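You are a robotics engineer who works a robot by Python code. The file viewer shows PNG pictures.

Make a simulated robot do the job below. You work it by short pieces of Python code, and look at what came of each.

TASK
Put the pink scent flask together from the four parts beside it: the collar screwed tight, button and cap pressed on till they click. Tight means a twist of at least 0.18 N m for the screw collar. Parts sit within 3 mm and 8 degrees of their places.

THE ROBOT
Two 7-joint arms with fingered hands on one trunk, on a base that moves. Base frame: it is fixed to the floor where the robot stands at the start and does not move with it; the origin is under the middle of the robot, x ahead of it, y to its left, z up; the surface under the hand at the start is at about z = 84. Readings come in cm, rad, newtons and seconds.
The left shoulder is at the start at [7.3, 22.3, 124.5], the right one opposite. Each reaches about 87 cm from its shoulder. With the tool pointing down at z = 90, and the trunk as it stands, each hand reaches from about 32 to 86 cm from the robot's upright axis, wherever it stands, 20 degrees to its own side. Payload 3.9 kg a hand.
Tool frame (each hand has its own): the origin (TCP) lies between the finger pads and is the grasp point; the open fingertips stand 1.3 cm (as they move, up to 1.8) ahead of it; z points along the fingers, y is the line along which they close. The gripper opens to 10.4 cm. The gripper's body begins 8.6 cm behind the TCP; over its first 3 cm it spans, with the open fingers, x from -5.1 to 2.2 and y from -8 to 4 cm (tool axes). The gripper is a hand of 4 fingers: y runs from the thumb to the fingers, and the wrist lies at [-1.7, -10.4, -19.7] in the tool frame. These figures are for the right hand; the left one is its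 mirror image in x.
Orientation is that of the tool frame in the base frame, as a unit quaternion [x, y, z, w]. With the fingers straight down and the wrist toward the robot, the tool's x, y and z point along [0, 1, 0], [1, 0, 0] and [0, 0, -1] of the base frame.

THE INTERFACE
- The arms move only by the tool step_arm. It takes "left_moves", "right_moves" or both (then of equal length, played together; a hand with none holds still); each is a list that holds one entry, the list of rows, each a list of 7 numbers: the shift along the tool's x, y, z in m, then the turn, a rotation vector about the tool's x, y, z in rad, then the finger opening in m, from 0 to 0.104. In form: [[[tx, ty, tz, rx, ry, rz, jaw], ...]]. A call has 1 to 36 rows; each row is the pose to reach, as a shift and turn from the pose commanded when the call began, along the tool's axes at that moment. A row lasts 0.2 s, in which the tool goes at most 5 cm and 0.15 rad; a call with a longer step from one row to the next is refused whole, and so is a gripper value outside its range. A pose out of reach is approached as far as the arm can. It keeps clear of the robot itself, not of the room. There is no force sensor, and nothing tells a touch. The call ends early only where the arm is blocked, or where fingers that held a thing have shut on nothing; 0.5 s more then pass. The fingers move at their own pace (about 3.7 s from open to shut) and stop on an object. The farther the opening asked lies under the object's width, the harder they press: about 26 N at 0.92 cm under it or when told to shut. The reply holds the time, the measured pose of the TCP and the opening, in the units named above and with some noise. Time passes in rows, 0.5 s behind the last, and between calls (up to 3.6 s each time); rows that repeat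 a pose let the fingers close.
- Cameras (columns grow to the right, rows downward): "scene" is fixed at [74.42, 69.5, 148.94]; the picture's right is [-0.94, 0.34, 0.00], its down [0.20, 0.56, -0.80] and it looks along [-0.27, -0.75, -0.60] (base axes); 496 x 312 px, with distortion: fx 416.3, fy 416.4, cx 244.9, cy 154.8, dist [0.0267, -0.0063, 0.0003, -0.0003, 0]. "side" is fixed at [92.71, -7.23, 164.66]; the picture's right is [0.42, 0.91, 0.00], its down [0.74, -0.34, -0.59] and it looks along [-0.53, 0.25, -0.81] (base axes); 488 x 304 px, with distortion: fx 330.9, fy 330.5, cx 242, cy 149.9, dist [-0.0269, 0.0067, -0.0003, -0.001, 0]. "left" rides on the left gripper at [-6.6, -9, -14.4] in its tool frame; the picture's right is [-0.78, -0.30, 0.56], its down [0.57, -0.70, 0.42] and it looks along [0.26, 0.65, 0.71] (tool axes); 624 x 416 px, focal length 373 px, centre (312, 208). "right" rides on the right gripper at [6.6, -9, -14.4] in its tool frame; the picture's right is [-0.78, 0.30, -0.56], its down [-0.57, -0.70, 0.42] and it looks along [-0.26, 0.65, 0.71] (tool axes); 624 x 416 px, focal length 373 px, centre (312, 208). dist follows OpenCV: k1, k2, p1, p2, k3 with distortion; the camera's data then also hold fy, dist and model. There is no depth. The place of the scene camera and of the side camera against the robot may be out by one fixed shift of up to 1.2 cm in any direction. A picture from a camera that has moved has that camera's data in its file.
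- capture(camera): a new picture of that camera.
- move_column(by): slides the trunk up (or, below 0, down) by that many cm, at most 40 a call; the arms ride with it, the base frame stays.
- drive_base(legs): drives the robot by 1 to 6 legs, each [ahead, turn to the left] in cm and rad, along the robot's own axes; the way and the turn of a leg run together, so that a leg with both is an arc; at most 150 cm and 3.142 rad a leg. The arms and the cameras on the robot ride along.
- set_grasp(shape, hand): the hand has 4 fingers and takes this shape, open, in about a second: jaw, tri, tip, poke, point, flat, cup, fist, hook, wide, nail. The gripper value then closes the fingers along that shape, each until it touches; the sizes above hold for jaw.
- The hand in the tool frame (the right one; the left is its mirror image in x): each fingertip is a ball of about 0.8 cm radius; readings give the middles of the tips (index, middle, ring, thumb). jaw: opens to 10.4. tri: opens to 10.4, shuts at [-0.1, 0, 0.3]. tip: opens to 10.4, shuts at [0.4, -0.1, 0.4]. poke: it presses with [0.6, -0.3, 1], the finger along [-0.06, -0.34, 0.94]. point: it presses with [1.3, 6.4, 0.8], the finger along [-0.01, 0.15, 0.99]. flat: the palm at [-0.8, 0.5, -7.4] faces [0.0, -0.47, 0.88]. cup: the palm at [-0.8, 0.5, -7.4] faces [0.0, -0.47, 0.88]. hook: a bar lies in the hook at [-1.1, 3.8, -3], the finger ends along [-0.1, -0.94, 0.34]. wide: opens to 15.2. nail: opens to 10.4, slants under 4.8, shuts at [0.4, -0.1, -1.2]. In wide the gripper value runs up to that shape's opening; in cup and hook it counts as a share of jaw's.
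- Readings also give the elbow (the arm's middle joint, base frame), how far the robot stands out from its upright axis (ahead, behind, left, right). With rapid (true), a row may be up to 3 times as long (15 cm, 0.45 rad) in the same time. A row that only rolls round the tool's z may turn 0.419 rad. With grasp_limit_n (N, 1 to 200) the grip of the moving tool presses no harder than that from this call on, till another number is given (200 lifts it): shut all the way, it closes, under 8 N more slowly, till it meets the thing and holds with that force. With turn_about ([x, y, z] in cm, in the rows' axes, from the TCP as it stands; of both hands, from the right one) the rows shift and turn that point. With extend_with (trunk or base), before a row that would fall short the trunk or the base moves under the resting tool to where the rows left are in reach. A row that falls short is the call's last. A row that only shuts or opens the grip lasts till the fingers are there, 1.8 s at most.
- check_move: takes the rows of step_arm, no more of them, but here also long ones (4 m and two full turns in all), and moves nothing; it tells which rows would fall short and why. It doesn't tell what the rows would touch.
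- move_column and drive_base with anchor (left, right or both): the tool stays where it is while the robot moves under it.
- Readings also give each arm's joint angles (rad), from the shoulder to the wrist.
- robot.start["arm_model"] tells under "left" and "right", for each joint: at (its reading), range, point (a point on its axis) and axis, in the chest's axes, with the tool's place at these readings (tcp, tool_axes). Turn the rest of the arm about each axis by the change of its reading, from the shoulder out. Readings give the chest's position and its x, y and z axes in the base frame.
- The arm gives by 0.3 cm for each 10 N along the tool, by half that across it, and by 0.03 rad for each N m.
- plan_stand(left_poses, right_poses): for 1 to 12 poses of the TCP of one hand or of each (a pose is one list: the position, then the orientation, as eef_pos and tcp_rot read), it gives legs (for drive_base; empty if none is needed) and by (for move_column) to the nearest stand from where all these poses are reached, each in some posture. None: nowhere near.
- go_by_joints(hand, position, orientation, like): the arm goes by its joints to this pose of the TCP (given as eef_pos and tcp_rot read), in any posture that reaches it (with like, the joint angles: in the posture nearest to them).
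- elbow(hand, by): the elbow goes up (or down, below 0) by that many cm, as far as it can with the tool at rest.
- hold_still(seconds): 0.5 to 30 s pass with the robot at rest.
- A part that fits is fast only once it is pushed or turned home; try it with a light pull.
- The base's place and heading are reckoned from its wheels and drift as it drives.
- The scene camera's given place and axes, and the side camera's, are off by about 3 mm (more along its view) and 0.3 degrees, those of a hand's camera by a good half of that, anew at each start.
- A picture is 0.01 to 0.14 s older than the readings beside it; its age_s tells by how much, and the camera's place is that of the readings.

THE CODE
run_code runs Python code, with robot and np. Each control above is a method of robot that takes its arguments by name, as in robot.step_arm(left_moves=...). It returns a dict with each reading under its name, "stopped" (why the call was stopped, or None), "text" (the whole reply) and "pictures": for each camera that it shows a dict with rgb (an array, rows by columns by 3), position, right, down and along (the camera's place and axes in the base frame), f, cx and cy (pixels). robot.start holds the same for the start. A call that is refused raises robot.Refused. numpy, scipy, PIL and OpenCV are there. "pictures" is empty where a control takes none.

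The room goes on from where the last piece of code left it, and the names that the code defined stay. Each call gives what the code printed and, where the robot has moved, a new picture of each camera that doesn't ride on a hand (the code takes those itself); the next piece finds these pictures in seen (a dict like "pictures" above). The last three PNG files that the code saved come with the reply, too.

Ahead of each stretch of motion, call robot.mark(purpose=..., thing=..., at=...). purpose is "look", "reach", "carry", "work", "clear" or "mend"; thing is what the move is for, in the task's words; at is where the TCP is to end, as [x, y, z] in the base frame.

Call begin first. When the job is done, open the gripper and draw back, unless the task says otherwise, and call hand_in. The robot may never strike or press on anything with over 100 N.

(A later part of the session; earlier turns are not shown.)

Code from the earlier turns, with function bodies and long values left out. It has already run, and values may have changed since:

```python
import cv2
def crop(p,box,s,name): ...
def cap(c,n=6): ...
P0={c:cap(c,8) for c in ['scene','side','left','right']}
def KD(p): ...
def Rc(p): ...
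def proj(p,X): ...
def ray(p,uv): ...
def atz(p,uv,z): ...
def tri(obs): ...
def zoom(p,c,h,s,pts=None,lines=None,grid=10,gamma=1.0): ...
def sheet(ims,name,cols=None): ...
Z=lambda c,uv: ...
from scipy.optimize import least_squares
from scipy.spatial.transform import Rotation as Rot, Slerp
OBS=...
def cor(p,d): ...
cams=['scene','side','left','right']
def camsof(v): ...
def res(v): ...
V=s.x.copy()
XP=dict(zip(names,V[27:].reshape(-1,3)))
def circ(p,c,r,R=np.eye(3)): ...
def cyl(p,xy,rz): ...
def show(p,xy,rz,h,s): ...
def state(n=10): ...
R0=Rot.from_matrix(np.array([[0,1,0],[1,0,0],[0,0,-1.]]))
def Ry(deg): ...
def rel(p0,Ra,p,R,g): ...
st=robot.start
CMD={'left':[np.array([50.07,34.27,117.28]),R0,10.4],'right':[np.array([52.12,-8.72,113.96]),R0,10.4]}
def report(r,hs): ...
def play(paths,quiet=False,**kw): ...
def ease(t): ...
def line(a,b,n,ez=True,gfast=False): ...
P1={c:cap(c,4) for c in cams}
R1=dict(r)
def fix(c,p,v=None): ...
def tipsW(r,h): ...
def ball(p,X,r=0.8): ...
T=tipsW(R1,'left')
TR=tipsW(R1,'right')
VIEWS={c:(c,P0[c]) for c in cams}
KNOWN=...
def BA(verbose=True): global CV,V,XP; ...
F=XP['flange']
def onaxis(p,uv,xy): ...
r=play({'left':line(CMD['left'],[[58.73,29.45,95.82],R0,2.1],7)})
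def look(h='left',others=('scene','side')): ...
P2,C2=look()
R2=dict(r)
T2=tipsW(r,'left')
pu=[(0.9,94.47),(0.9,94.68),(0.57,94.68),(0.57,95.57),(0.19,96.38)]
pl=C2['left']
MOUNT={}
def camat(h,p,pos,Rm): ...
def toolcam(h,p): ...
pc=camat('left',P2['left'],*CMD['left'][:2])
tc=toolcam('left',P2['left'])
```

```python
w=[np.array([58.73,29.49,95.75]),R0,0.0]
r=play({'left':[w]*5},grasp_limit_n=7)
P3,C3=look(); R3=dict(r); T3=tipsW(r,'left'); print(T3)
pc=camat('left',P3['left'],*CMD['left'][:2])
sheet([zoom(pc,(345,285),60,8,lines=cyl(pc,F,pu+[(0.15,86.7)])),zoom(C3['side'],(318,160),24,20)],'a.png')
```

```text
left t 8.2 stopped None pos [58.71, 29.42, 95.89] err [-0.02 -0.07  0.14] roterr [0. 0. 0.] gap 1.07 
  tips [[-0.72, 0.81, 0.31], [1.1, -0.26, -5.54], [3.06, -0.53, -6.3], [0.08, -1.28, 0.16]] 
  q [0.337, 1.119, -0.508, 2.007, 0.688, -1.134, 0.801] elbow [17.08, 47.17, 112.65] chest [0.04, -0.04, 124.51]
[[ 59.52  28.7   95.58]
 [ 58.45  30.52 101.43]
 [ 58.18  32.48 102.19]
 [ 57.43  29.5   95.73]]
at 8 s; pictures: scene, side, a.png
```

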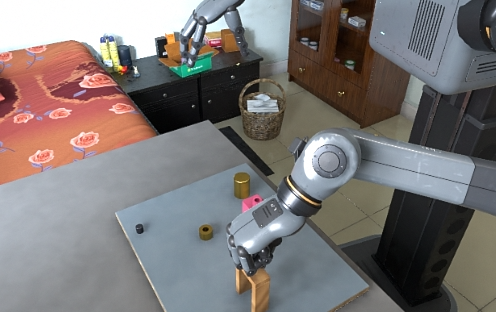

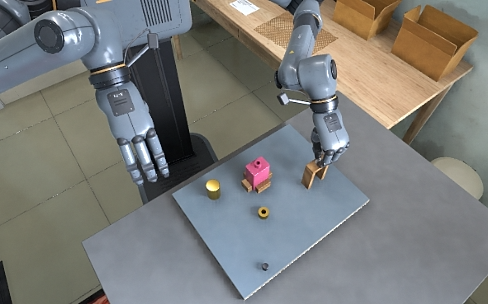

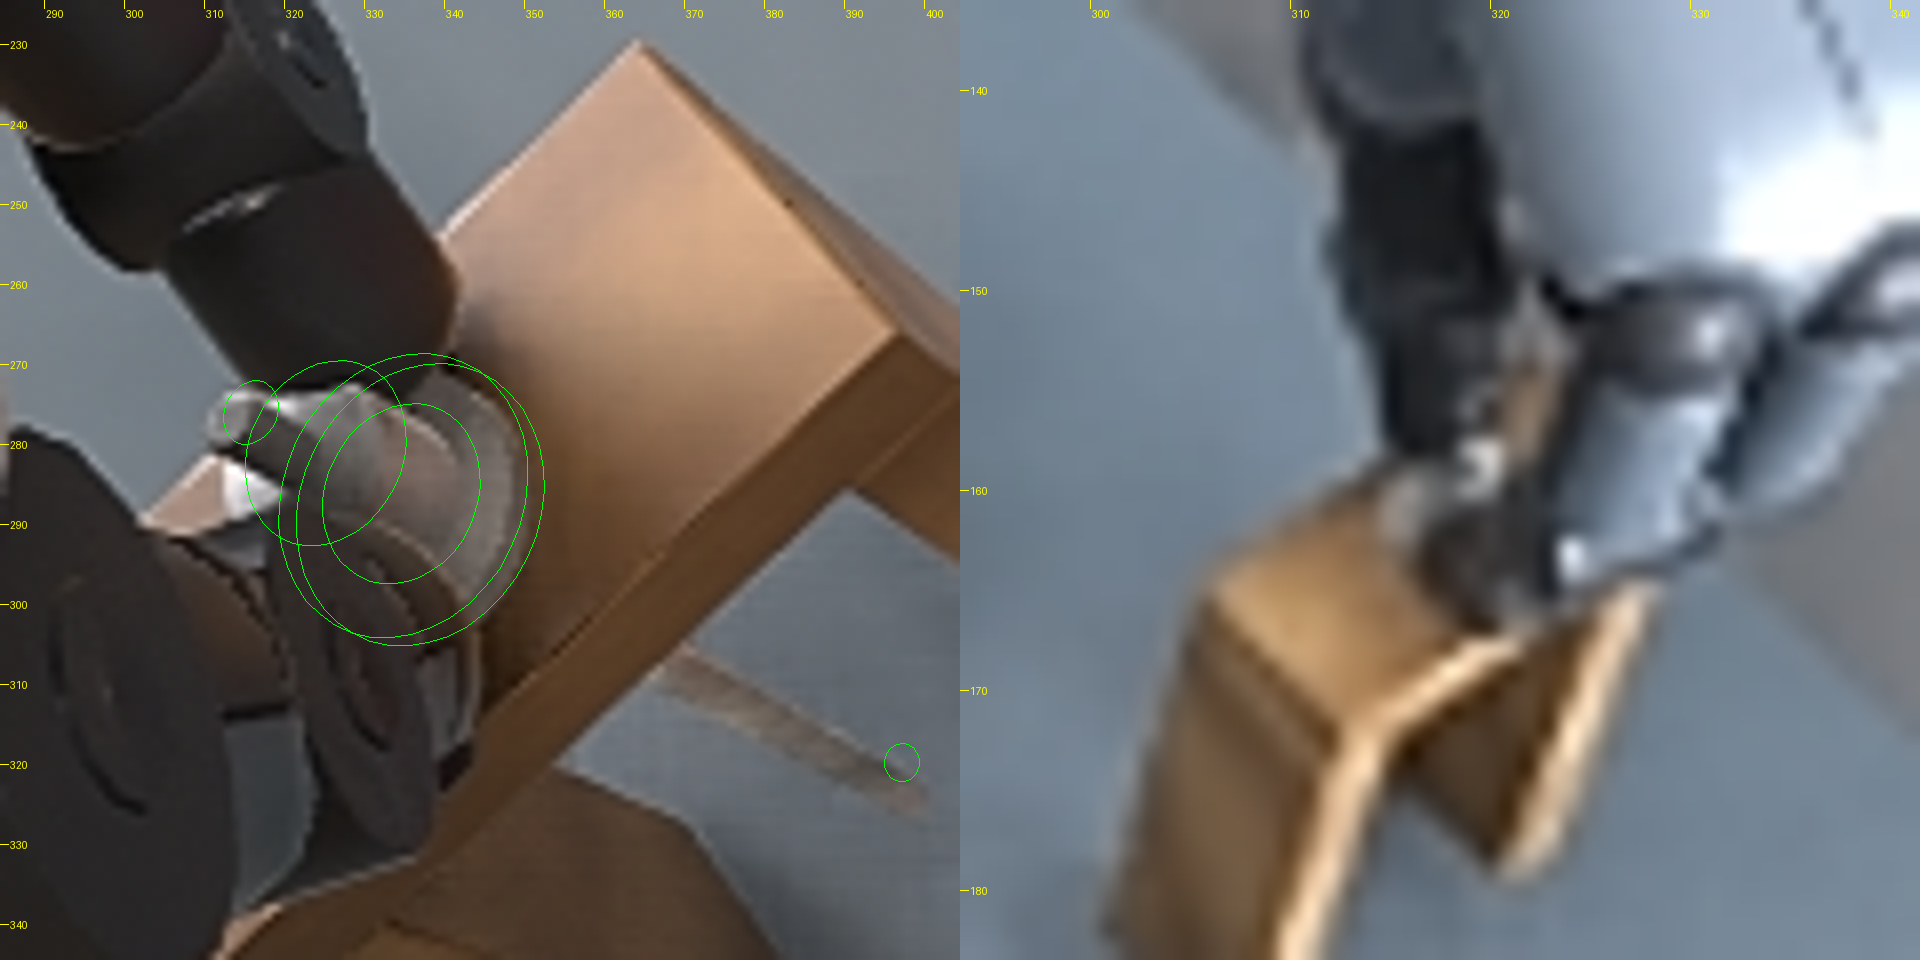

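```python
robot.mark(purpose='carry',thing='pump with its dip tube',at=[52.55,15.4,96.2])
r=play({'left':line(CMD['left'],[[58.85,29.45,100.5],R0,0],8)})
P4,C4=look(); R4=dict(r); T4=tipsW(r,'left'); print(T4)
pc=camat('left',P4['left'],*CMD['left'][:2])
sheet([zoom(pc,(355,295),60,8),zoom(C4['side'],(318,156),24,20)],'a.png')
sheet([zoom(C4['scene'],(252,256),32,14)],'b.png')
```

```text
left t 10.1 stopped None pos [58.85, 29.42, 100.43] err [ 0.   -0.03 -0.07] roterr [0. 0. 0.] gap 1.08 
  tips [[-0.72, 0.81, 0.31], [1.12, -0.32, -5.68], [3.02, -0.53, -6.39], [0.04, -1.31, 0.15]] 
  q [0.4, 1.175, -0.459, 2.053, 0.791, -1.211, 0.799] elbow [17.78, 47.67, 114.51] chest [0.15, -0.17, 124.42]
[[ 59.66  28.7  100.12]
 [ 58.53  30.54 106.11]
 [ 58.32  32.44 106.82]
 [ 57.54  29.46 100.28]]
at 10 s; pictures: scene, side, a.png, b.png
```

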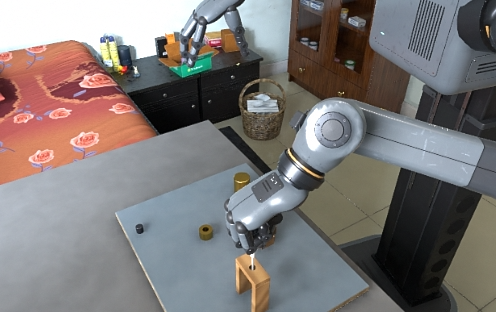

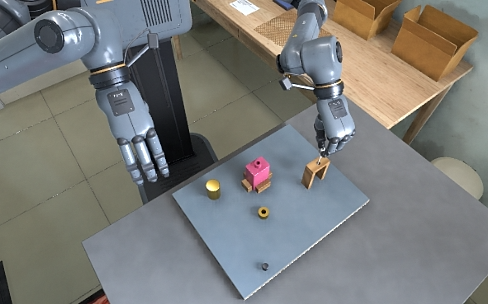

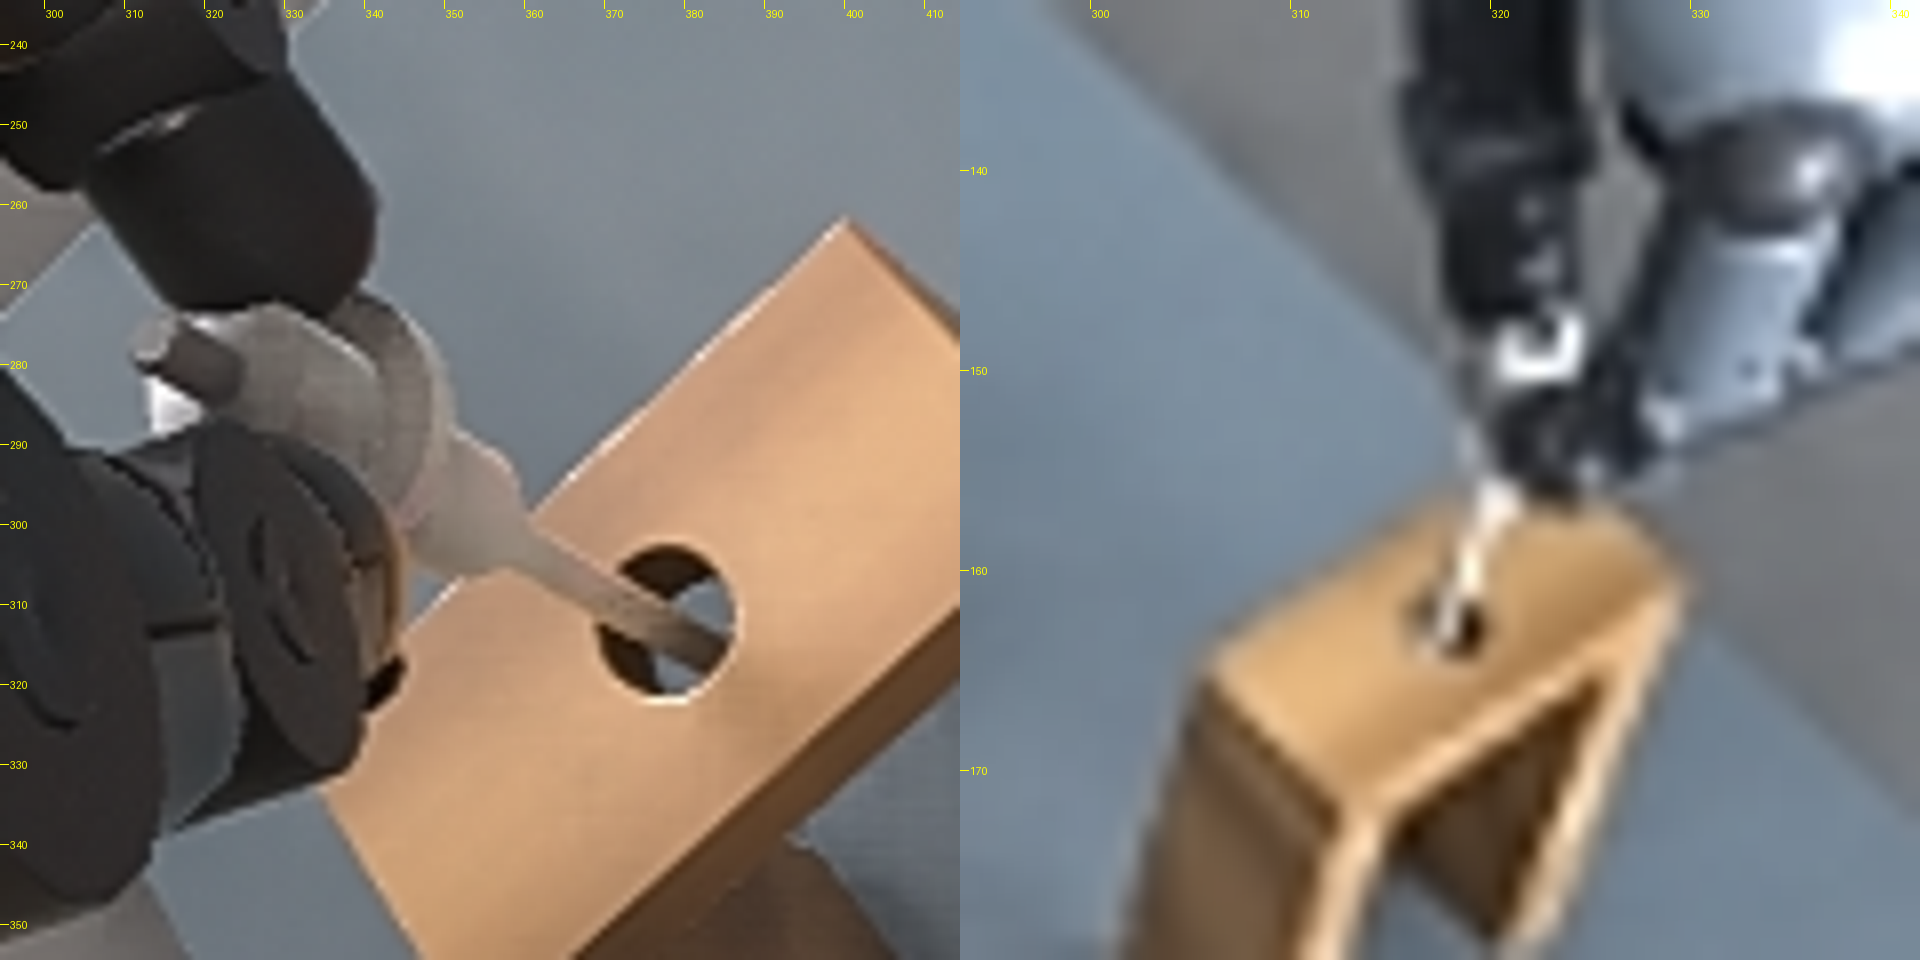

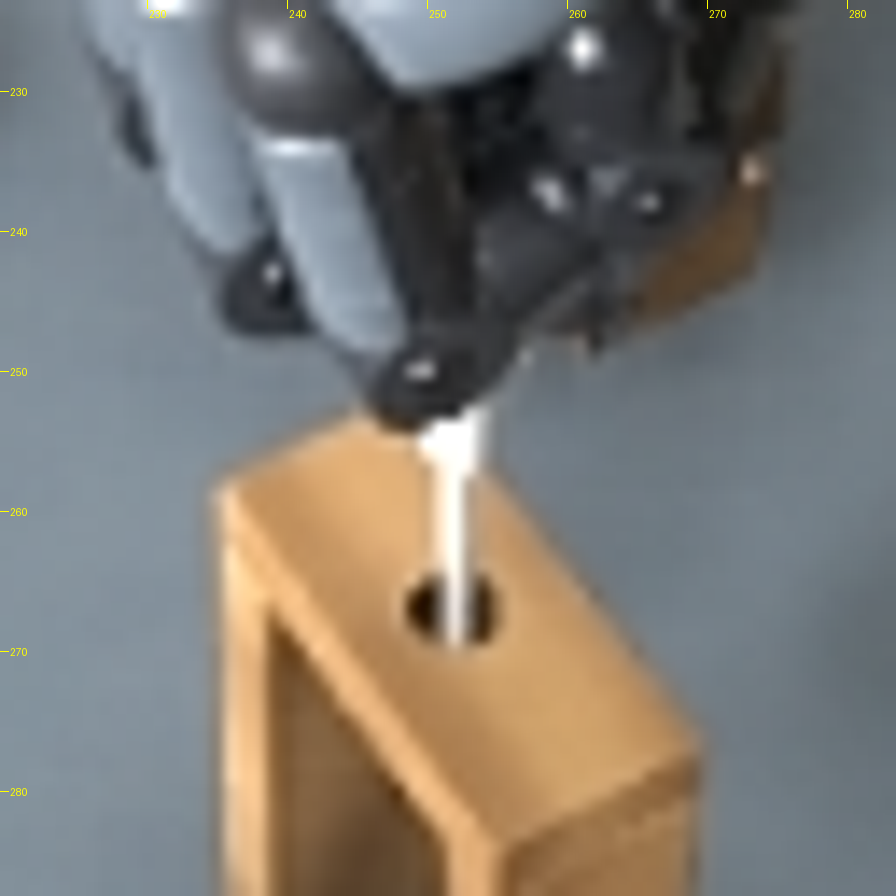

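```python
from scipy.ndimage import gaussian_filter1d
def path(a,ws,n,smooth=0.8,rotw=10.):
    """rounded polyline through poses ws, eased in time"""
    W=[a]+ws; yaw=[np.zeros(3)]
    L=[0]
    for u,v in zip(W[:-1],W[1:]): L.append(L[-1]+max(np.linalg.norm(np.array(v[0],float)-u[0]),rotw*(v[1]*u[1].inv()).magnitude(),1e-3))
    ds=0.02; s=np.linspace(0,L[-1],int(L[-1]/ds)+2)
    Pp=np.c_[[np.interp(s,L,[w[0][k] for w in W]) for k in range(3)]].T
    m=int(4*smooth/ds)+1; m=min(m,len(s)-1)
    E=np.vstack([2*Pp[0]-Pp[m:0:-1],Pp,2*Pp[-1]-Pp[-2:-m-2:-1]])
    Pp=gaussian_filter1d(E,smooth/ds,axis=0,mode='nearest')[m:m+len(s)]
    sl=Slerp(L,Rot.concatenate([w[1] for w in W])); out=[]
    for i in range(1,n+1):
        t=min(ease(i/n)*L[-1],L[-1])
        out.append([np.array([np.interp(t,s,Pp[:,k]) for k in range(3)]),sl(t),float(np.interp(t,L,[w[2] for w in W]))])
    out[-1]=[np.array(W[-1][0],float),W[-1][1],W[-1][2]]
    return out
def steps(a,p):
    W=[a]+p; return max(np.linalg.norm(v[0]-u[0]) for u,v in zip(W[:-1],W[1:])),max((v[1]*u[1].inv()).magnitude() for u,v in zip(W[:-1],W[1:]))
pp=path(CMD['left'],[[[58.98,29.45,106.8],R0,0],[[52.75,15.41,106.6],R0,0],[[52.75,15.41,105.0],R0,0]],18)
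print(steps(CMD['left'],pp),np.array([w[0] for w in pp]))
r=play({'left':pp})
P5,C5=look(others=('scene','side','right')); R5=dict(r); K5=list(CMD['left'])
pc=camat('left',P5['left'],*CMD['left'][:2]); N=XP['neck']
nk=[(0.45,N[2]),(0.87,N[2]),(0.87,N[2]-1.4)]
sheet([zoom(pc,(370,305),70,7,lines=cyl(pc,N,nk)),zoom(C5['side'],(262,152),24,20)],'a.png')
sheet([zoom(C5['scene'],(256,185),32,14)],'b.png')
zoom(pc,(312,208),(312,208),2,grid=50,pts=[proj(pc,XP[n])[0] for n in XP]).save('c.png')
```

```text
(np.float64(1.9305892456642173), 0.0) [[ 58.854  29.45  100.707]
 [ 58.866  29.45  101.298]
 [ 58.886  29.45  102.223]
 [ 58.911  29.45  103.435]
 [ 58.94   29.448 104.885]
 [ 58.888  29.266 106.325]
 [ 58.361  28.056 106.771]
 [ 57.601  26.343 106.756]
 [ 56.818  24.578 106.731]
 [ 56.035  22.814 106.705]
 [ 55.272  21.093 106.681]
 [ 54.547  19.46  106.658]
 [ 53.881  17.958 106.636]
 [ 53.298  16.645 106.602]
 [ 52.906  15.761 106.344]
 [ 52.777  15.47  105.733]
 [ 52.754  15.419 105.198]
 [ 52.75   15.41  105.   ]]
left t 14.0 stopped None pos [52.68, 15.39, 105.07] err [-0.07 -0.02  0.07] roterr [0. 0. 0.] gap 1.05 
  tips [[-0.72, 0.81, 0.31], [1.12, -0.32, -5.68], [3.02, -0.53, -6.39], [0.04, -1.31, 0.15]] 
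  q [0.614, 1.031, -0.656, 2.327, 0.668, -1.56, 1.127] elbow [23.18, 44.46, 113.53] chest [0.05, -0.14, 124.38]
at 14 s; pictures: scene, side, a.png, b.png, c.png
```

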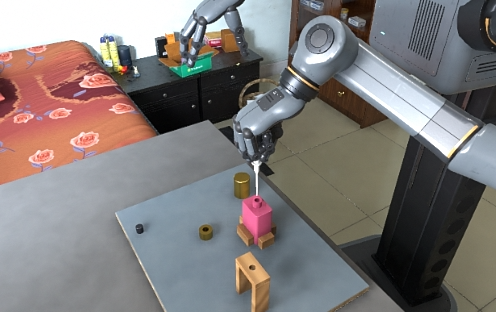

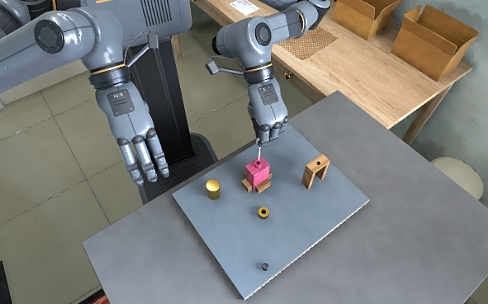

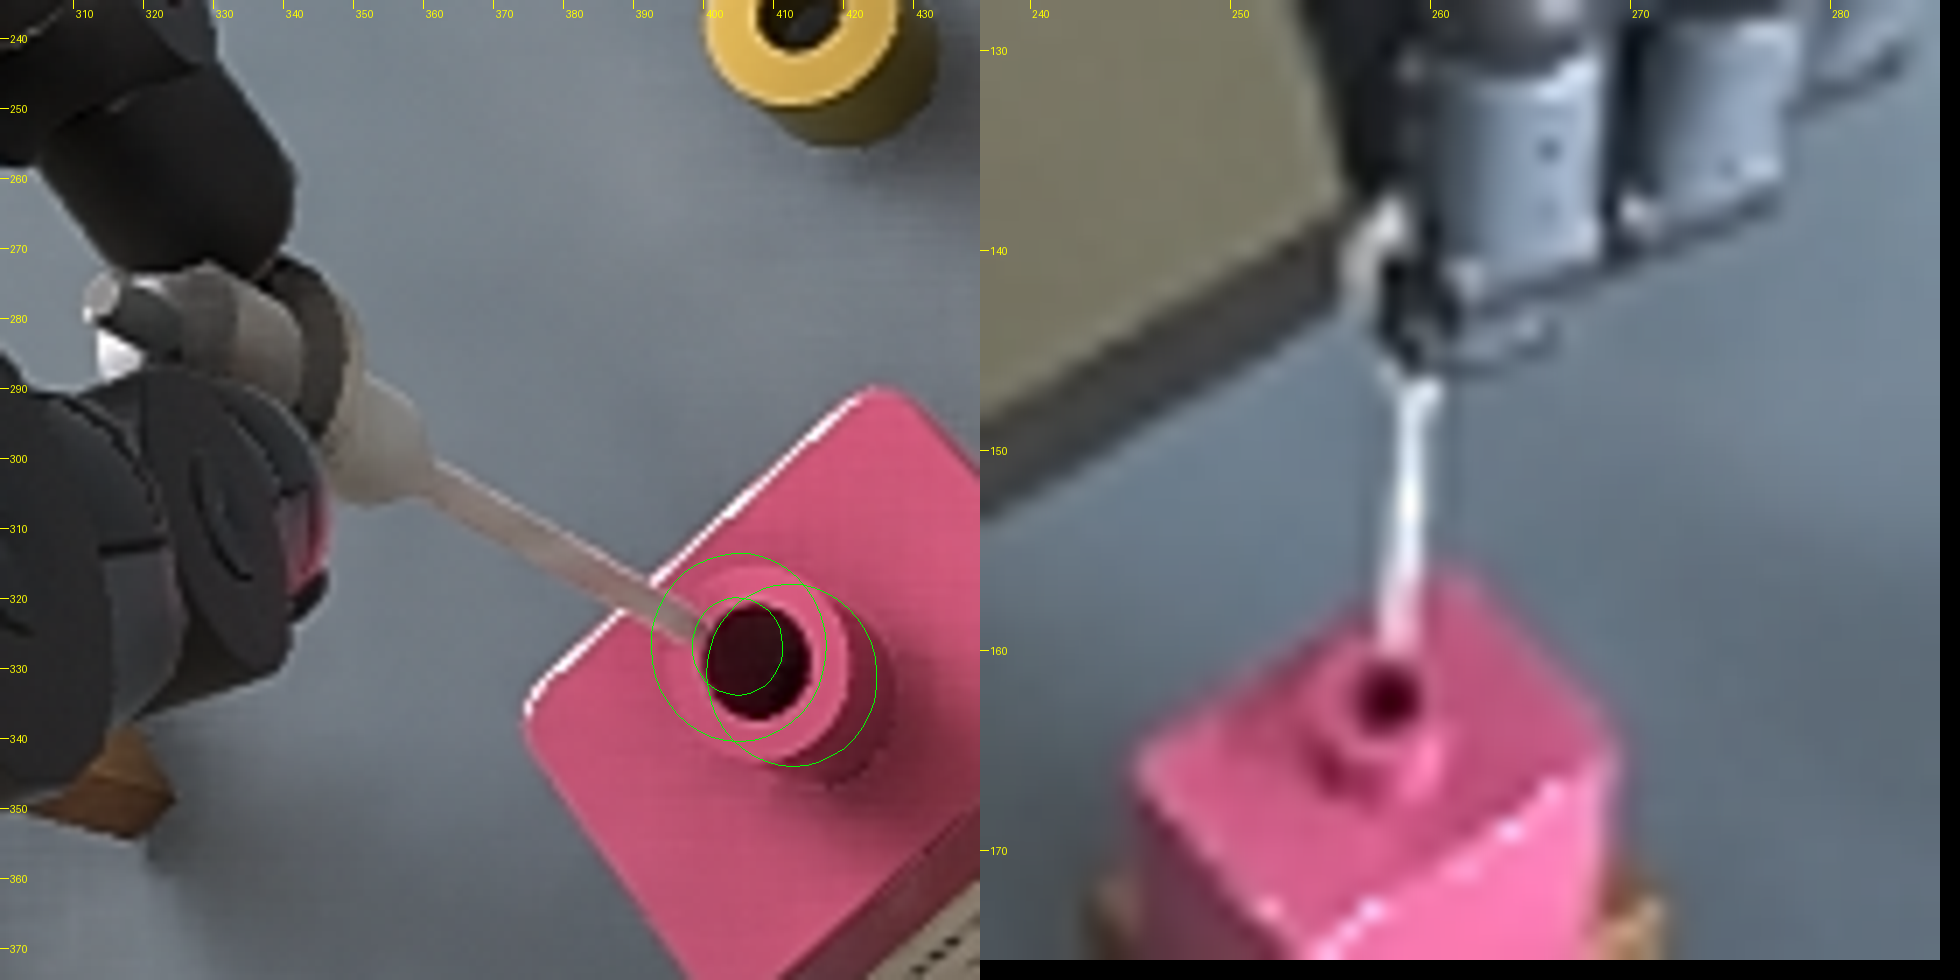

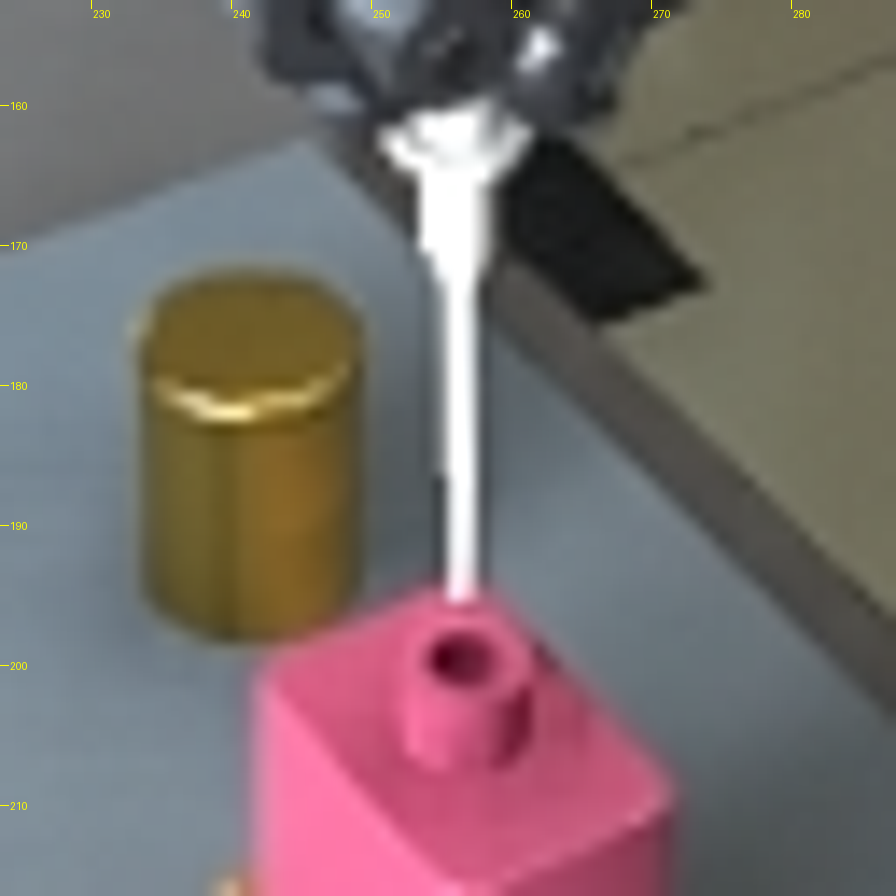

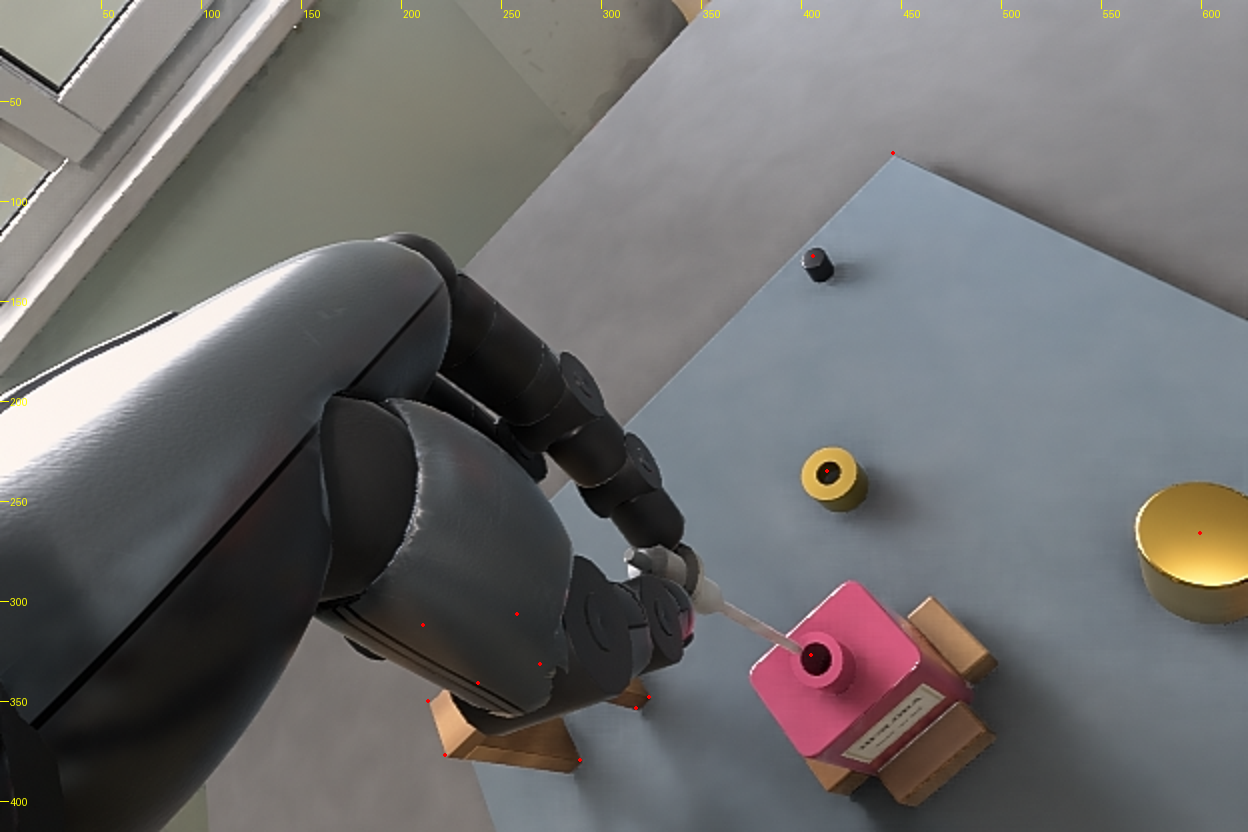

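```python
from scipy.ndimage import map_coordinates
def samp(p,uv,ch=None):
    a=np.asarray(p['rgb'],float); a=a.mean(2) if ch is None else a@np.array(ch,float)
    uv=np.asarray(uv); return map_coordinates(a,[uv[...,1],uv[...,0]],order=1,mode='nearest')
def holec(p,c,rmax,ch=(1,0,0)):
    c=np.array(c,float)
    for it in range(3):
        pts=[]
        for t in np.linspace(0,2*np.pi,48,endpoint=False):
            d=np.array([np.cos(t),np.sin(t)]); s=np.arange(0,rmax,0.05); v=samp(p,c+s[:,None]*d,ch)
            g=gaussian_filter1d(v,10,order=1); pts.append(c+s[np.argmax(g)]*d)
        e=cv2.fitEllipse(np.array(pts,np.float32)); c=np.array(e[0])
    return c,e[1]
print(holec(pc,(407.5,329),11),holec(pc,(413.5,236),8),holec(P0['scene'],(256.5,199.5),4),holec(P0['side'],(257.6,162.3),3.5))
# tube centre line in the fixed cameras
def ridge(p,v,u0,w=3,ch=(0,1,0),bg=None):
    a=p['rgb']@np.array(ch,float)
    if bg is not None: a=a-bg['rgb']@np.array(ch,float)
    u=np.arange(int(round(u0))-w,int(round(u0))+w+1); y=a[v,u]; y=np.clip(y-np.median(np.r_[y[:1],y[-1:]]),0,None); return (u*y).sum()/y.sum()
sc=[(ridge(P5['scene'],v,256.3,bg=P0['scene']),v) for v in range(175,194)]
sdd=[(ridge(P5['side'],v,259,bg=P0['side']),v) for v in range(150,157)]
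print(np.array(sc)[:,0],np.array(sdd)[:,0])
sheet([zoom(pc,(407,130),12,16,grid=5),zoom(pc,(446,78),12,16,grid=5),zoom(pc,(398,326),12,16,grid=5),zoom(pc,(316,279),12,16,grid=5),zoom(pc,(288,380),12,16,grid=5),zoom(pc,(322,349),12,16,grid=5),zoom(pc,(218,363),24,8,grid=5),zoom(pc,(352,296),16,12,grid=5)],'a.png',4)
```

```text
(array([407.633, 329.08 ]), (15.385416984558105, 16.45733642578125)) (array([413.786, 236.151]), (11.01977825164795, 12.727066040039062)) (array([256.485, 199.646]), (3.8278725147247314, 4.503471374511719)) (array([257.844, 162.495]), (2.8918635845184326, 3.0108633041381836))
[256.235 256.212 256.225 256.255 256.272 256.278 256.271 256.276 256.293 256.301 256.314 256.312 256.48  256.466 256.477 256.469 256.461 256.471
 256.458] [259.13  259.103 258.996 258.925 258.782 258.793 258.714]
at 14 s; pictures: a.png
```

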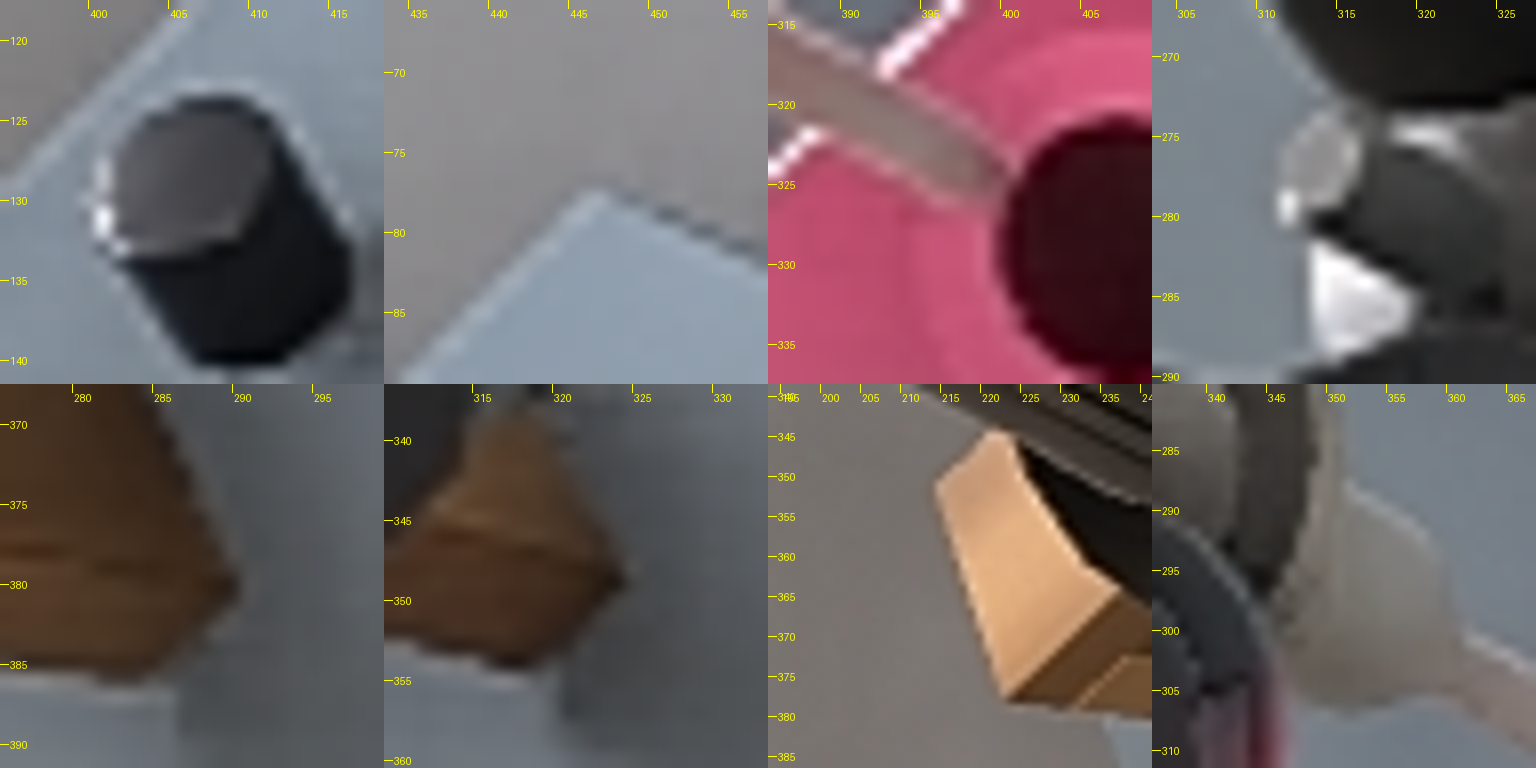

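```python
def rawat(h,p,pos,Rm):
    q=dict(p); q['position']=np.array(pos)+Rm.apply(MOUNT[h][0]); q['right'],q['down'],q['along']=Rm.apply(MOUNT[h][1]); return q
LL=[(st,P0),(R1,P1),(R2,P2),(R3,P3),(R4,P4),(R5,P5)]
for rr,pp_ in LL: print(Rot.from_quat(rr['left_tcp_rot']).inv().apply(pp_['left']['position']-rr['left_eef_pos']))
h='left'; MOUNT[h]=(np.array([-6.63,-9.03,-14.37]),np.mean([Rot.from_quat(rr[h+'_tcp_rot']).inv().apply(Rc(pp_[h])) for rr,pp_ in LL],0))
MOUNT['right']=(MOUNT['left'][0]*[-1,1,1],MOUNT['right'][1])
def blend(h,p,r,K):
    # mean of commanded, read and camera-given places
    Rm=K[1]; pos=(np.array(K[0])+np.array(r[h+'_eef_pos'])+p['position']-Rm.apply(MOUNT[h][0]))/3
    return rawat(h,p,pos,Rm)
VIEWS['left']=('left',blend('left',P0['left'],st,[[50.07,34.27,117.28],R0]))
VIEWS['L1']=('left',blend('left',P1['left'],R1,[[58.75,29.35,100.0],R0]))
VIEWS['L2']=('left',blend('left',P2['left'],R2,[[58.73,29.45,95.82],R0]))
VIEWS['L5']=('left',blend('left',P5['left'],R5,K5))
for n,uv in {'s_pm':(364.3,229.4),'s_mm':(397.2,265.7),'flange':(334.3,285.9)}.items(): OBS[n]['L2']=uv
for n,uv in {'neck':(407.63,329.08),'collar':(413.79,236.15),'button':(406.3,128.5),'b_pm':(446.5,77.0),'b_f2':(290.8,380.1),'b_f1':(324.7,348.6),'b_f3':(318.3,354.4),'s_pp':(214.1,351.2),'s_mp':(222.6,378.0)}.items(): OBS[n]['L5']=uv
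OBS['neck'].update(scene=(256.5,199.6),side=(257.8,162.5))
c1=VIEWS['L1'][1]; tcp1=c1['position']-R0.apply(MOUNT['left'][0]); c2=VIEWS['L2'][1]; tcp2=c2['position']-R0.apply(MOUNT['left'][0])
KNOWN[0]=('L1',tcp1+R0.apply(R1['left_fingertips'][0]),(321.8,244.0),2.0,True)
KNOWN.append(('L2',tcp2+R0.apply(R2['left_fingertips'][0]),(322.3,246.8),2.0,True))
BA()
N=XP['neck']
def tcpof(h,c):
    Rm=Rot.from_matrix(Rc(c).T@Rc(toolcam(h,c))); return c['position']-Rm.apply(toolcam(h,c)['position']),Rm
print('tcp by pictures',tcpof('left',CV['L5'])[0],tcpof('left',CV['L2'])[0],tcpof('left',CV['L1'])[0])
def ldist(p,A,B,uvs):
    a,b=proj(p,[A,B]); d=(b-a)/np.linalg.norm(b-a); return [(u[0]-a[0])*d[1]-(u[1]-a[1])*d[0] for u in uvs]
def res(v):
    A,B=v[:3],v[3:]
    return np.r_[(proj(CV['L5'],A)[0]-(313.9,276.9))/.3,(proj(CV['L5'],B)[0]-(398.0,324.6))/.5,np.array(ldist(CV['scene'],A,B,sc))/.3,np.array(ldist(CV['side'],A,B,sdd))/.3,(np.linalg.norm(A-B)-9.72)/.15]
s=least_squares(res,[52.5,15,105.6,52.3,15,95.9]); print(s.x,s.cost,N)
PA,PB=s.x[:3],s.x[3:]
```

```text
[ -6.66  -9.03 -14.35]
[ -6.77  -9.09 -14.3 ]
[ -6.55   -9.1   -14.156]
[ -6.57  -9.08 -14.16]
[ -6.58  -9.03 -14.31]
[ -6.55  -8.96 -14.32]
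cost 25.65504977952065 107
[[ 0.081 -0.022  0.037  3.784  0.479 -0.118]
 [-0.07   0.085 -0.182  3.746 -0.272  0.353]
 [-0.067 -0.008 -0.128 -0.829 -2.428 -0.726]
 [-0.161  0.083  0.078  0.515  2.145  1.67 ]] [-0.12  -0.627  0.054]
[[-0.001  0.035 -0.015 -0.2   -0.806 -0.412]
 [-0.013  0.016  0.003  0.128  0.398  0.444]
 [-0.003 -0.039  0.008 -0.053 -0.051 -0.074]
 [ 0.002  0.017 -0.007  0.168 -0.018  0.107]
 [-0.019 -0.039  0.008 -0.33   0.272  0.183]]
b_pm [78.473 -0.87  85.696] [0.088 0.066 0.106] {'scene': [-0.2, 0.2], 'side': [0.2, -0.0], 'left': [0.4, -0.1], 'right': [-0.1, -0.3], 'L5': [0.0, 0.0]}
b_mm [46.383 -7.505 85.7  ] [0.073 0.072 0.107] {'scene': [-0.2, 0.1], 'side': [0.1, 0.1], 'right': [-0.0, 0.1]}
b_mp [37.903 33.545 85.699] [0.105 0.093 0.107] {'scene': [-0.0, 0.0], 'side': [-0.1, -0.0]}
b_pp [69.969 40.033 85.703] [0.089 0.09  0.106] {'side': [0.2, 0.2], 'left': [0.2, 0.2]}
s_pm [60.548 26.449 94.483] [0.061 0.058 0.088] {'scene': [0.3, -0.1], 'side': [-0.0, 0.1], 'left': [-0.1, 0.3], 'L1': [-0.0, -0.2], 'L2': [0.0, -0.1]}
s_mm [57.814 25.87  94.48 ] [0.058 0.057 0.088] {'scene': [-0.1, 0.2], 'side': [0.0, -0.4], 'left': [0.2, -0.2], 'L1': [-0.0, 0.2], 'L2': [-0.1, -0.1]}
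s_mp [56.614 31.696 94.493] [0.06  0.065 0.088] {'scene': [-0.1, 0.0], 'side': [0.1, 0.1], 'left': [-0.0, 0.0], 'L1': [-0.1, 0.1], 'L5': [0.2, -0.0]}
s_pp [59.349 32.277 94.481] [0.063 0.066 0.088] {'scene': [-0.1, -0.3], 'side': [-0.1, 0.1], 'left': [-0.2, 0.2], 'L5': [0.0, -0.0]}
collar [62.032 12.139 87.516] [0.063 0.055 0.1  ] {'scene': [0.1, -0.0], 'side': [0.1, -0.0], 'left': [-0.0, 0.0], 'right': [0.0, -0.0], 'L1': [0.0, 0.1], 'L5': [-0.0, -0.1]}
button [74.291  6.425 87.185] [0.078 0.059 0.105] {'scene': [-0.1, -0.2], 'side': [-0.0, -0.0], 'left': [-0.1, 0.0], 'right': [-0.1, 0.3], 'L1': [-0.1, 0.0], 'L5': [-0.1, -0.2]}
cap [51.035  2.897 90.501] [0.064 0.058 0.113] {'scene': [0.3, 0.1], 'side': [0.1, -0.1], 'right': [0.1, -0.0]}
neck [52.277 15.013 94.754] [0.059 0.055 0.095] {'scene': [0.2, 0.2], 'side': [-0.4, -0.0], 'L5': [-0.1, -0.1]}
flange [58.586 29.098 94.714] [0.061 0.061 0.091] {'left': [-0.0, 0.2], 'L1': [-0.1, -0.4], 'scene': [0.0, -0.1], 'side': [-0.1, -0.0], 'L2': [0.1, 0.2]}
b_f1 [57.853 25.904 85.698] [0.064 0.062 0.106] {'left': [-0.2, -0.1], 'L1': [0.1, 0.1], 'L5': [0.0, -0.0]}
b_f2 [56.853 30.817 85.692] [0.065 0.069 0.106] {'left': [-0.0, -0.2], 'L1': [0.2, -0.1], 'L5': [-0.3, 0.2]}
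b_f3 [57.668 26.803 85.697] [0.064 0.063 0.106] {'left': [0.1, -0.3], 'L1': [-0.1, 0.1], 'L5': [0.1, 0.1]}
[array([-0.1,  1.2]), array([0.5, 0. ]), array([-0.2,  0.1]), array([-0.5,  0.8]), array([-1.4, -0.7]), array([-0.3, -0.3]), array([-0.4, -0.4]), array([-0.1,  0.2]), array([0.6, 0.8])]
tcp by pictures [ 52.771  15.418 105.055] [58.66  29.457 95.819] [58.744 29.357 99.929]
[ 52.68   15.135 105.705  52.395  15.144  95.981] 0.3001842348497572 [52.277 15.013 94.754]
at 14 s; pictures: none, as the robot has not moved
```

```python
ax=(PB-PA)/np.linalg.norm(PB-PA); dR=Rot.from_rotvec(np.cross(ax,[0,0,-1.]))
Rp=dR*R0; offA=dR.apply(CMD['left'][0]-PA)
def pumpat(ztop,d=(0,0)): return [np.array([N[0]+d[0],N[1]+d[1],ztop])+offA,Rp,0]
print(pumpat(96.65)[0])
pp=path(CMD['left'],[pumpat(104.7),pumpat(99.1)],12,smooth=0.2)
r=play({'left':pp})
P6,C6=look(); R6=dict(r); K6=list(CMD['left'])
pc=fix('left',blend('left',P6['left'],r,K6))
nk=[(0.52,N[2]),(0.88,N[2]),(0.88,N[2]-1.3)]
def pum(zt): return [(0.19,zt),(0.57,zt-.81),(0.9,zt-1.68),(0.9,zt-1.9),(0.45,zt-3.4)]
sheet([zoom(pc,(350,295),48,10,lines=cyl(pc,N,nk+pum(99.1))),zoom(C6['scene'],(256,195),24,20,lines=cyl(C6['scene'],N,nk+pum(99.1)))],'a.png')
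```

```text
[52.368 15.288 95.947]
left t 16.7 stopped None pos [52.34, 15.33, 98.32] err [-0.028  0.042 -0.077] roterr [-0. -0. -0.] gap 1.05 
  tips [[-0.72, 0.81, 0.31], [1.12, -0.32, -5.68], [3.02, -0.53, -6.39], [0.04, -1.31, 0.15]] 
  q [0.487, 1.012, -0.771, 2.293, 0.447, -1.419, 1.162] elbow [20.52, 44.69, 111.13] chest [0.04, -0.13, 124.38]
at 17 s; pictures: scene, side, a.png
```

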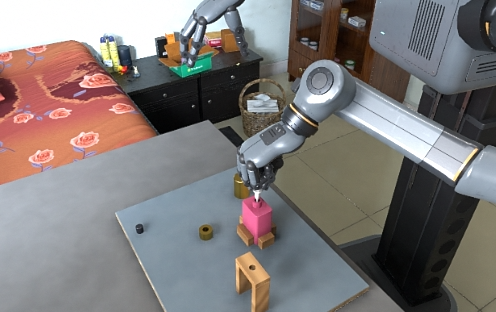

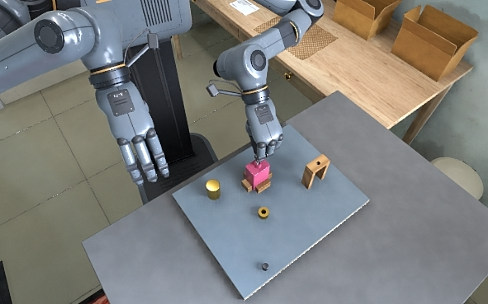

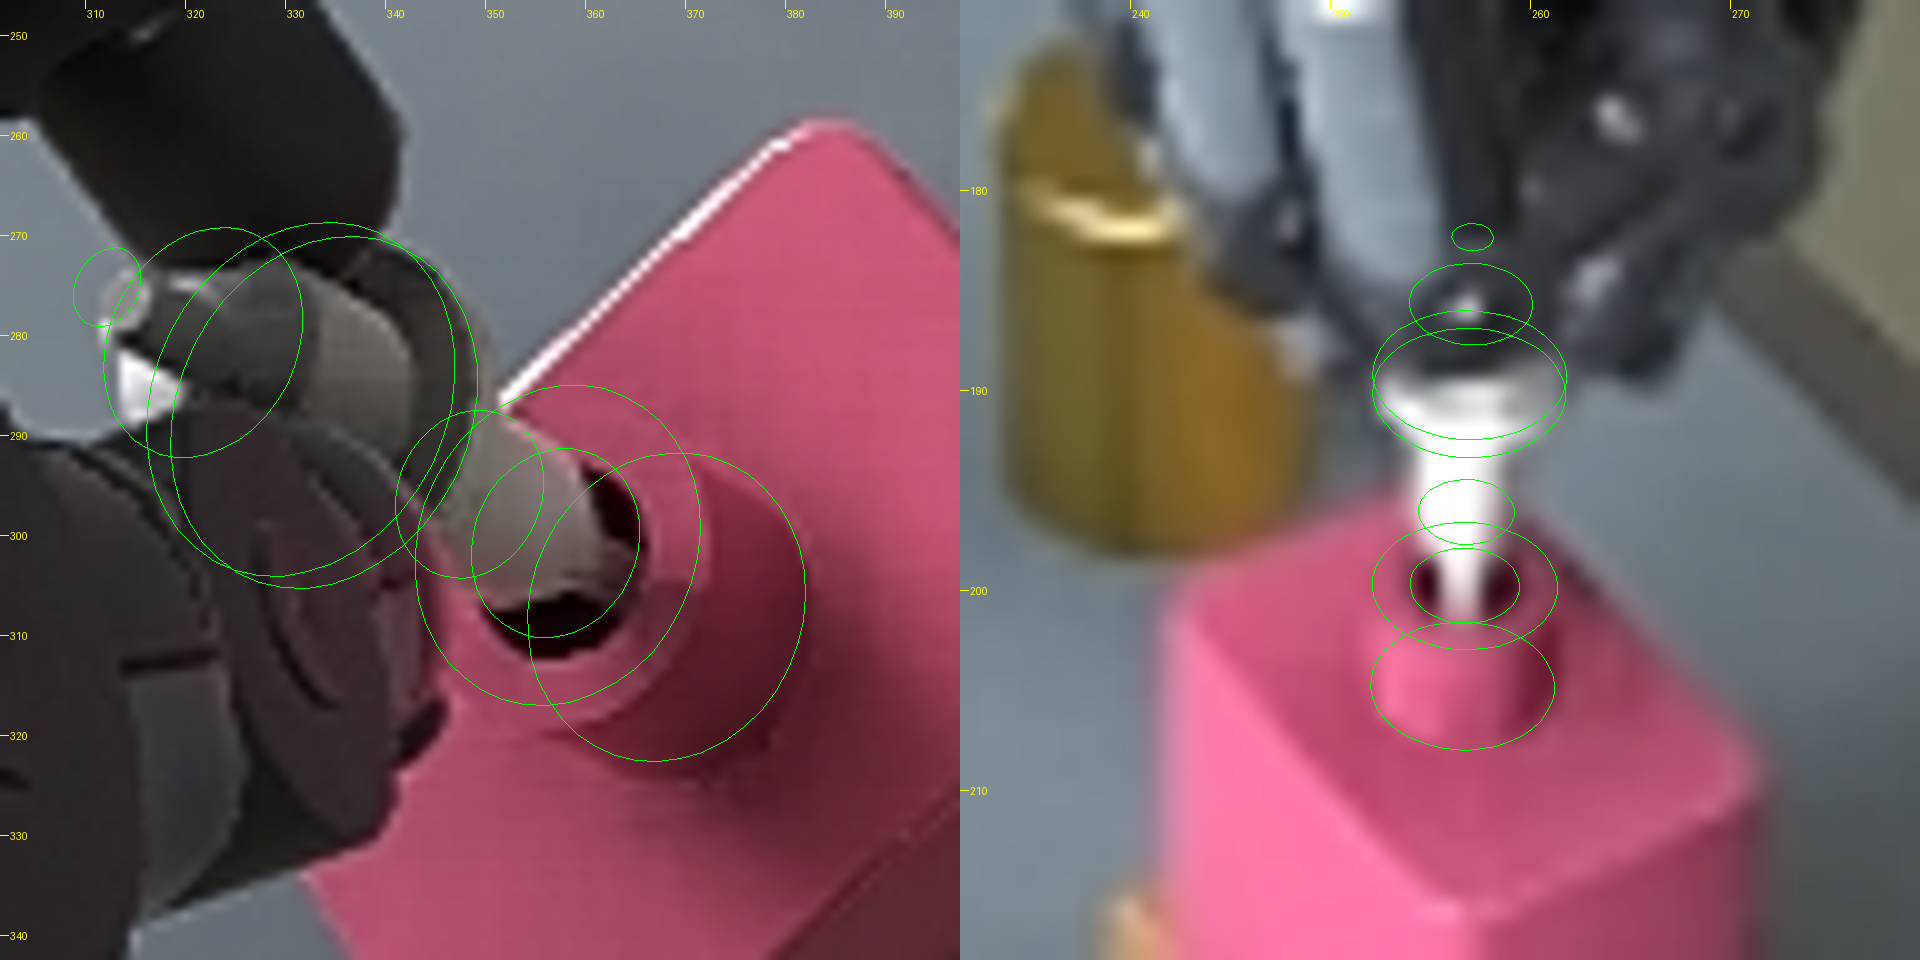

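```python
pp=path(CMD['left'],[pumpat(98.7,(-0.04,0)),pumpat(96.68,(-0.04,0))],8,smooth=0.1)
r=play({'left':pp})
P7,C7=look(); R7=dict(r); K7=list(CMD['left'])
pc=fix('left',blend('left',P7['left'],r,K7))
sheet([zoom(pc,(340,290),48,10,lines=cyl(pc,N,nk)),zoom(C7['scene'],(256,195),24,20,lines=cyl(C7['scene'],N,nk))],'a.png')
CO=XP['collar']
for y0 in [70,80,90,100]:
    ws=[[[N[0],N[1],101],Ry(0),4],[[CO[0],CO[1],99],Ry(y0/2),4],[[CO[0],CO[1],94],Ry(y0),4],[[CO[0],CO[1],87.1],Ry(y0),4],[[CO[0],CO[1],100],Ry(y0),4],[[N[0],N[1],100],Ry(y0),4]]+[[[N[0],N[1],95.2],Ry(a),4] for a in range(y0,-231,-15)]
    rr=robot.check_move(left_moves=[[rel(CMD['left'][0],CMD['left'][1],*w) for w in ws]]); print(y0,len(ws),rr['text'].split('\n')[0])
```

```text
left t 18.5 stopped None pos [52.3, 15.23, 96.04] err [-0.028 -0.058  0.063] roterr [-0. -0. -0.] gap 1.05 
  tips [[-0.72, 0.81, 0.31], [1.12, -0.32, -5.68], [3.02, -0.53, -6.39], [0.04, -1.31, 0.15]] 
  q [0.452, 0.998, -0.806, 2.262, 0.387, -1.372, 1.169] elbow [20.04, 44.33, 110.25] chest [0.05, -0.13, 124.38]
70 27 left hand would fall short: row 24, 25, 26 (row 24: joint 3, 7 at its end (1 is at the shoulder); short by 0.2 cm and 0.663 rad; another posture of the arm reaches the last pose; with extend_with the robot looks for a place from which the rows are in reach)
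80 27 left hand would fall short: row 25, 26, 27 (row 25: joint 3, 7 at its end (1 is at the shoulder); short by 0.1 cm and 0.593 rad; another posture of the arm reaches the last pose; with extend_with the robot looks for a place from which the rows are in reach)
90 28 left hand would fall short: row 26, 27, 28 (row 26: joint 3, 7 at its end (1 is at the shoulder); short by 0.1 cm and 0.489 rad; another posture of the arm reaches the last pose; with extend_with the robot looks for a place from which the rows are in reach)
100 29 left hand would fall short: row 26, 27, 28 (row 26: joint 3, 7 at its end (1 is at the shoulder); short by 0.2 cm and 0.663 rad; another posture of the arm reaches the last pose; with extend_with the robot looks for a place from which the rows are in reach)
at 19 s; pictures: scene, side, a.png
```

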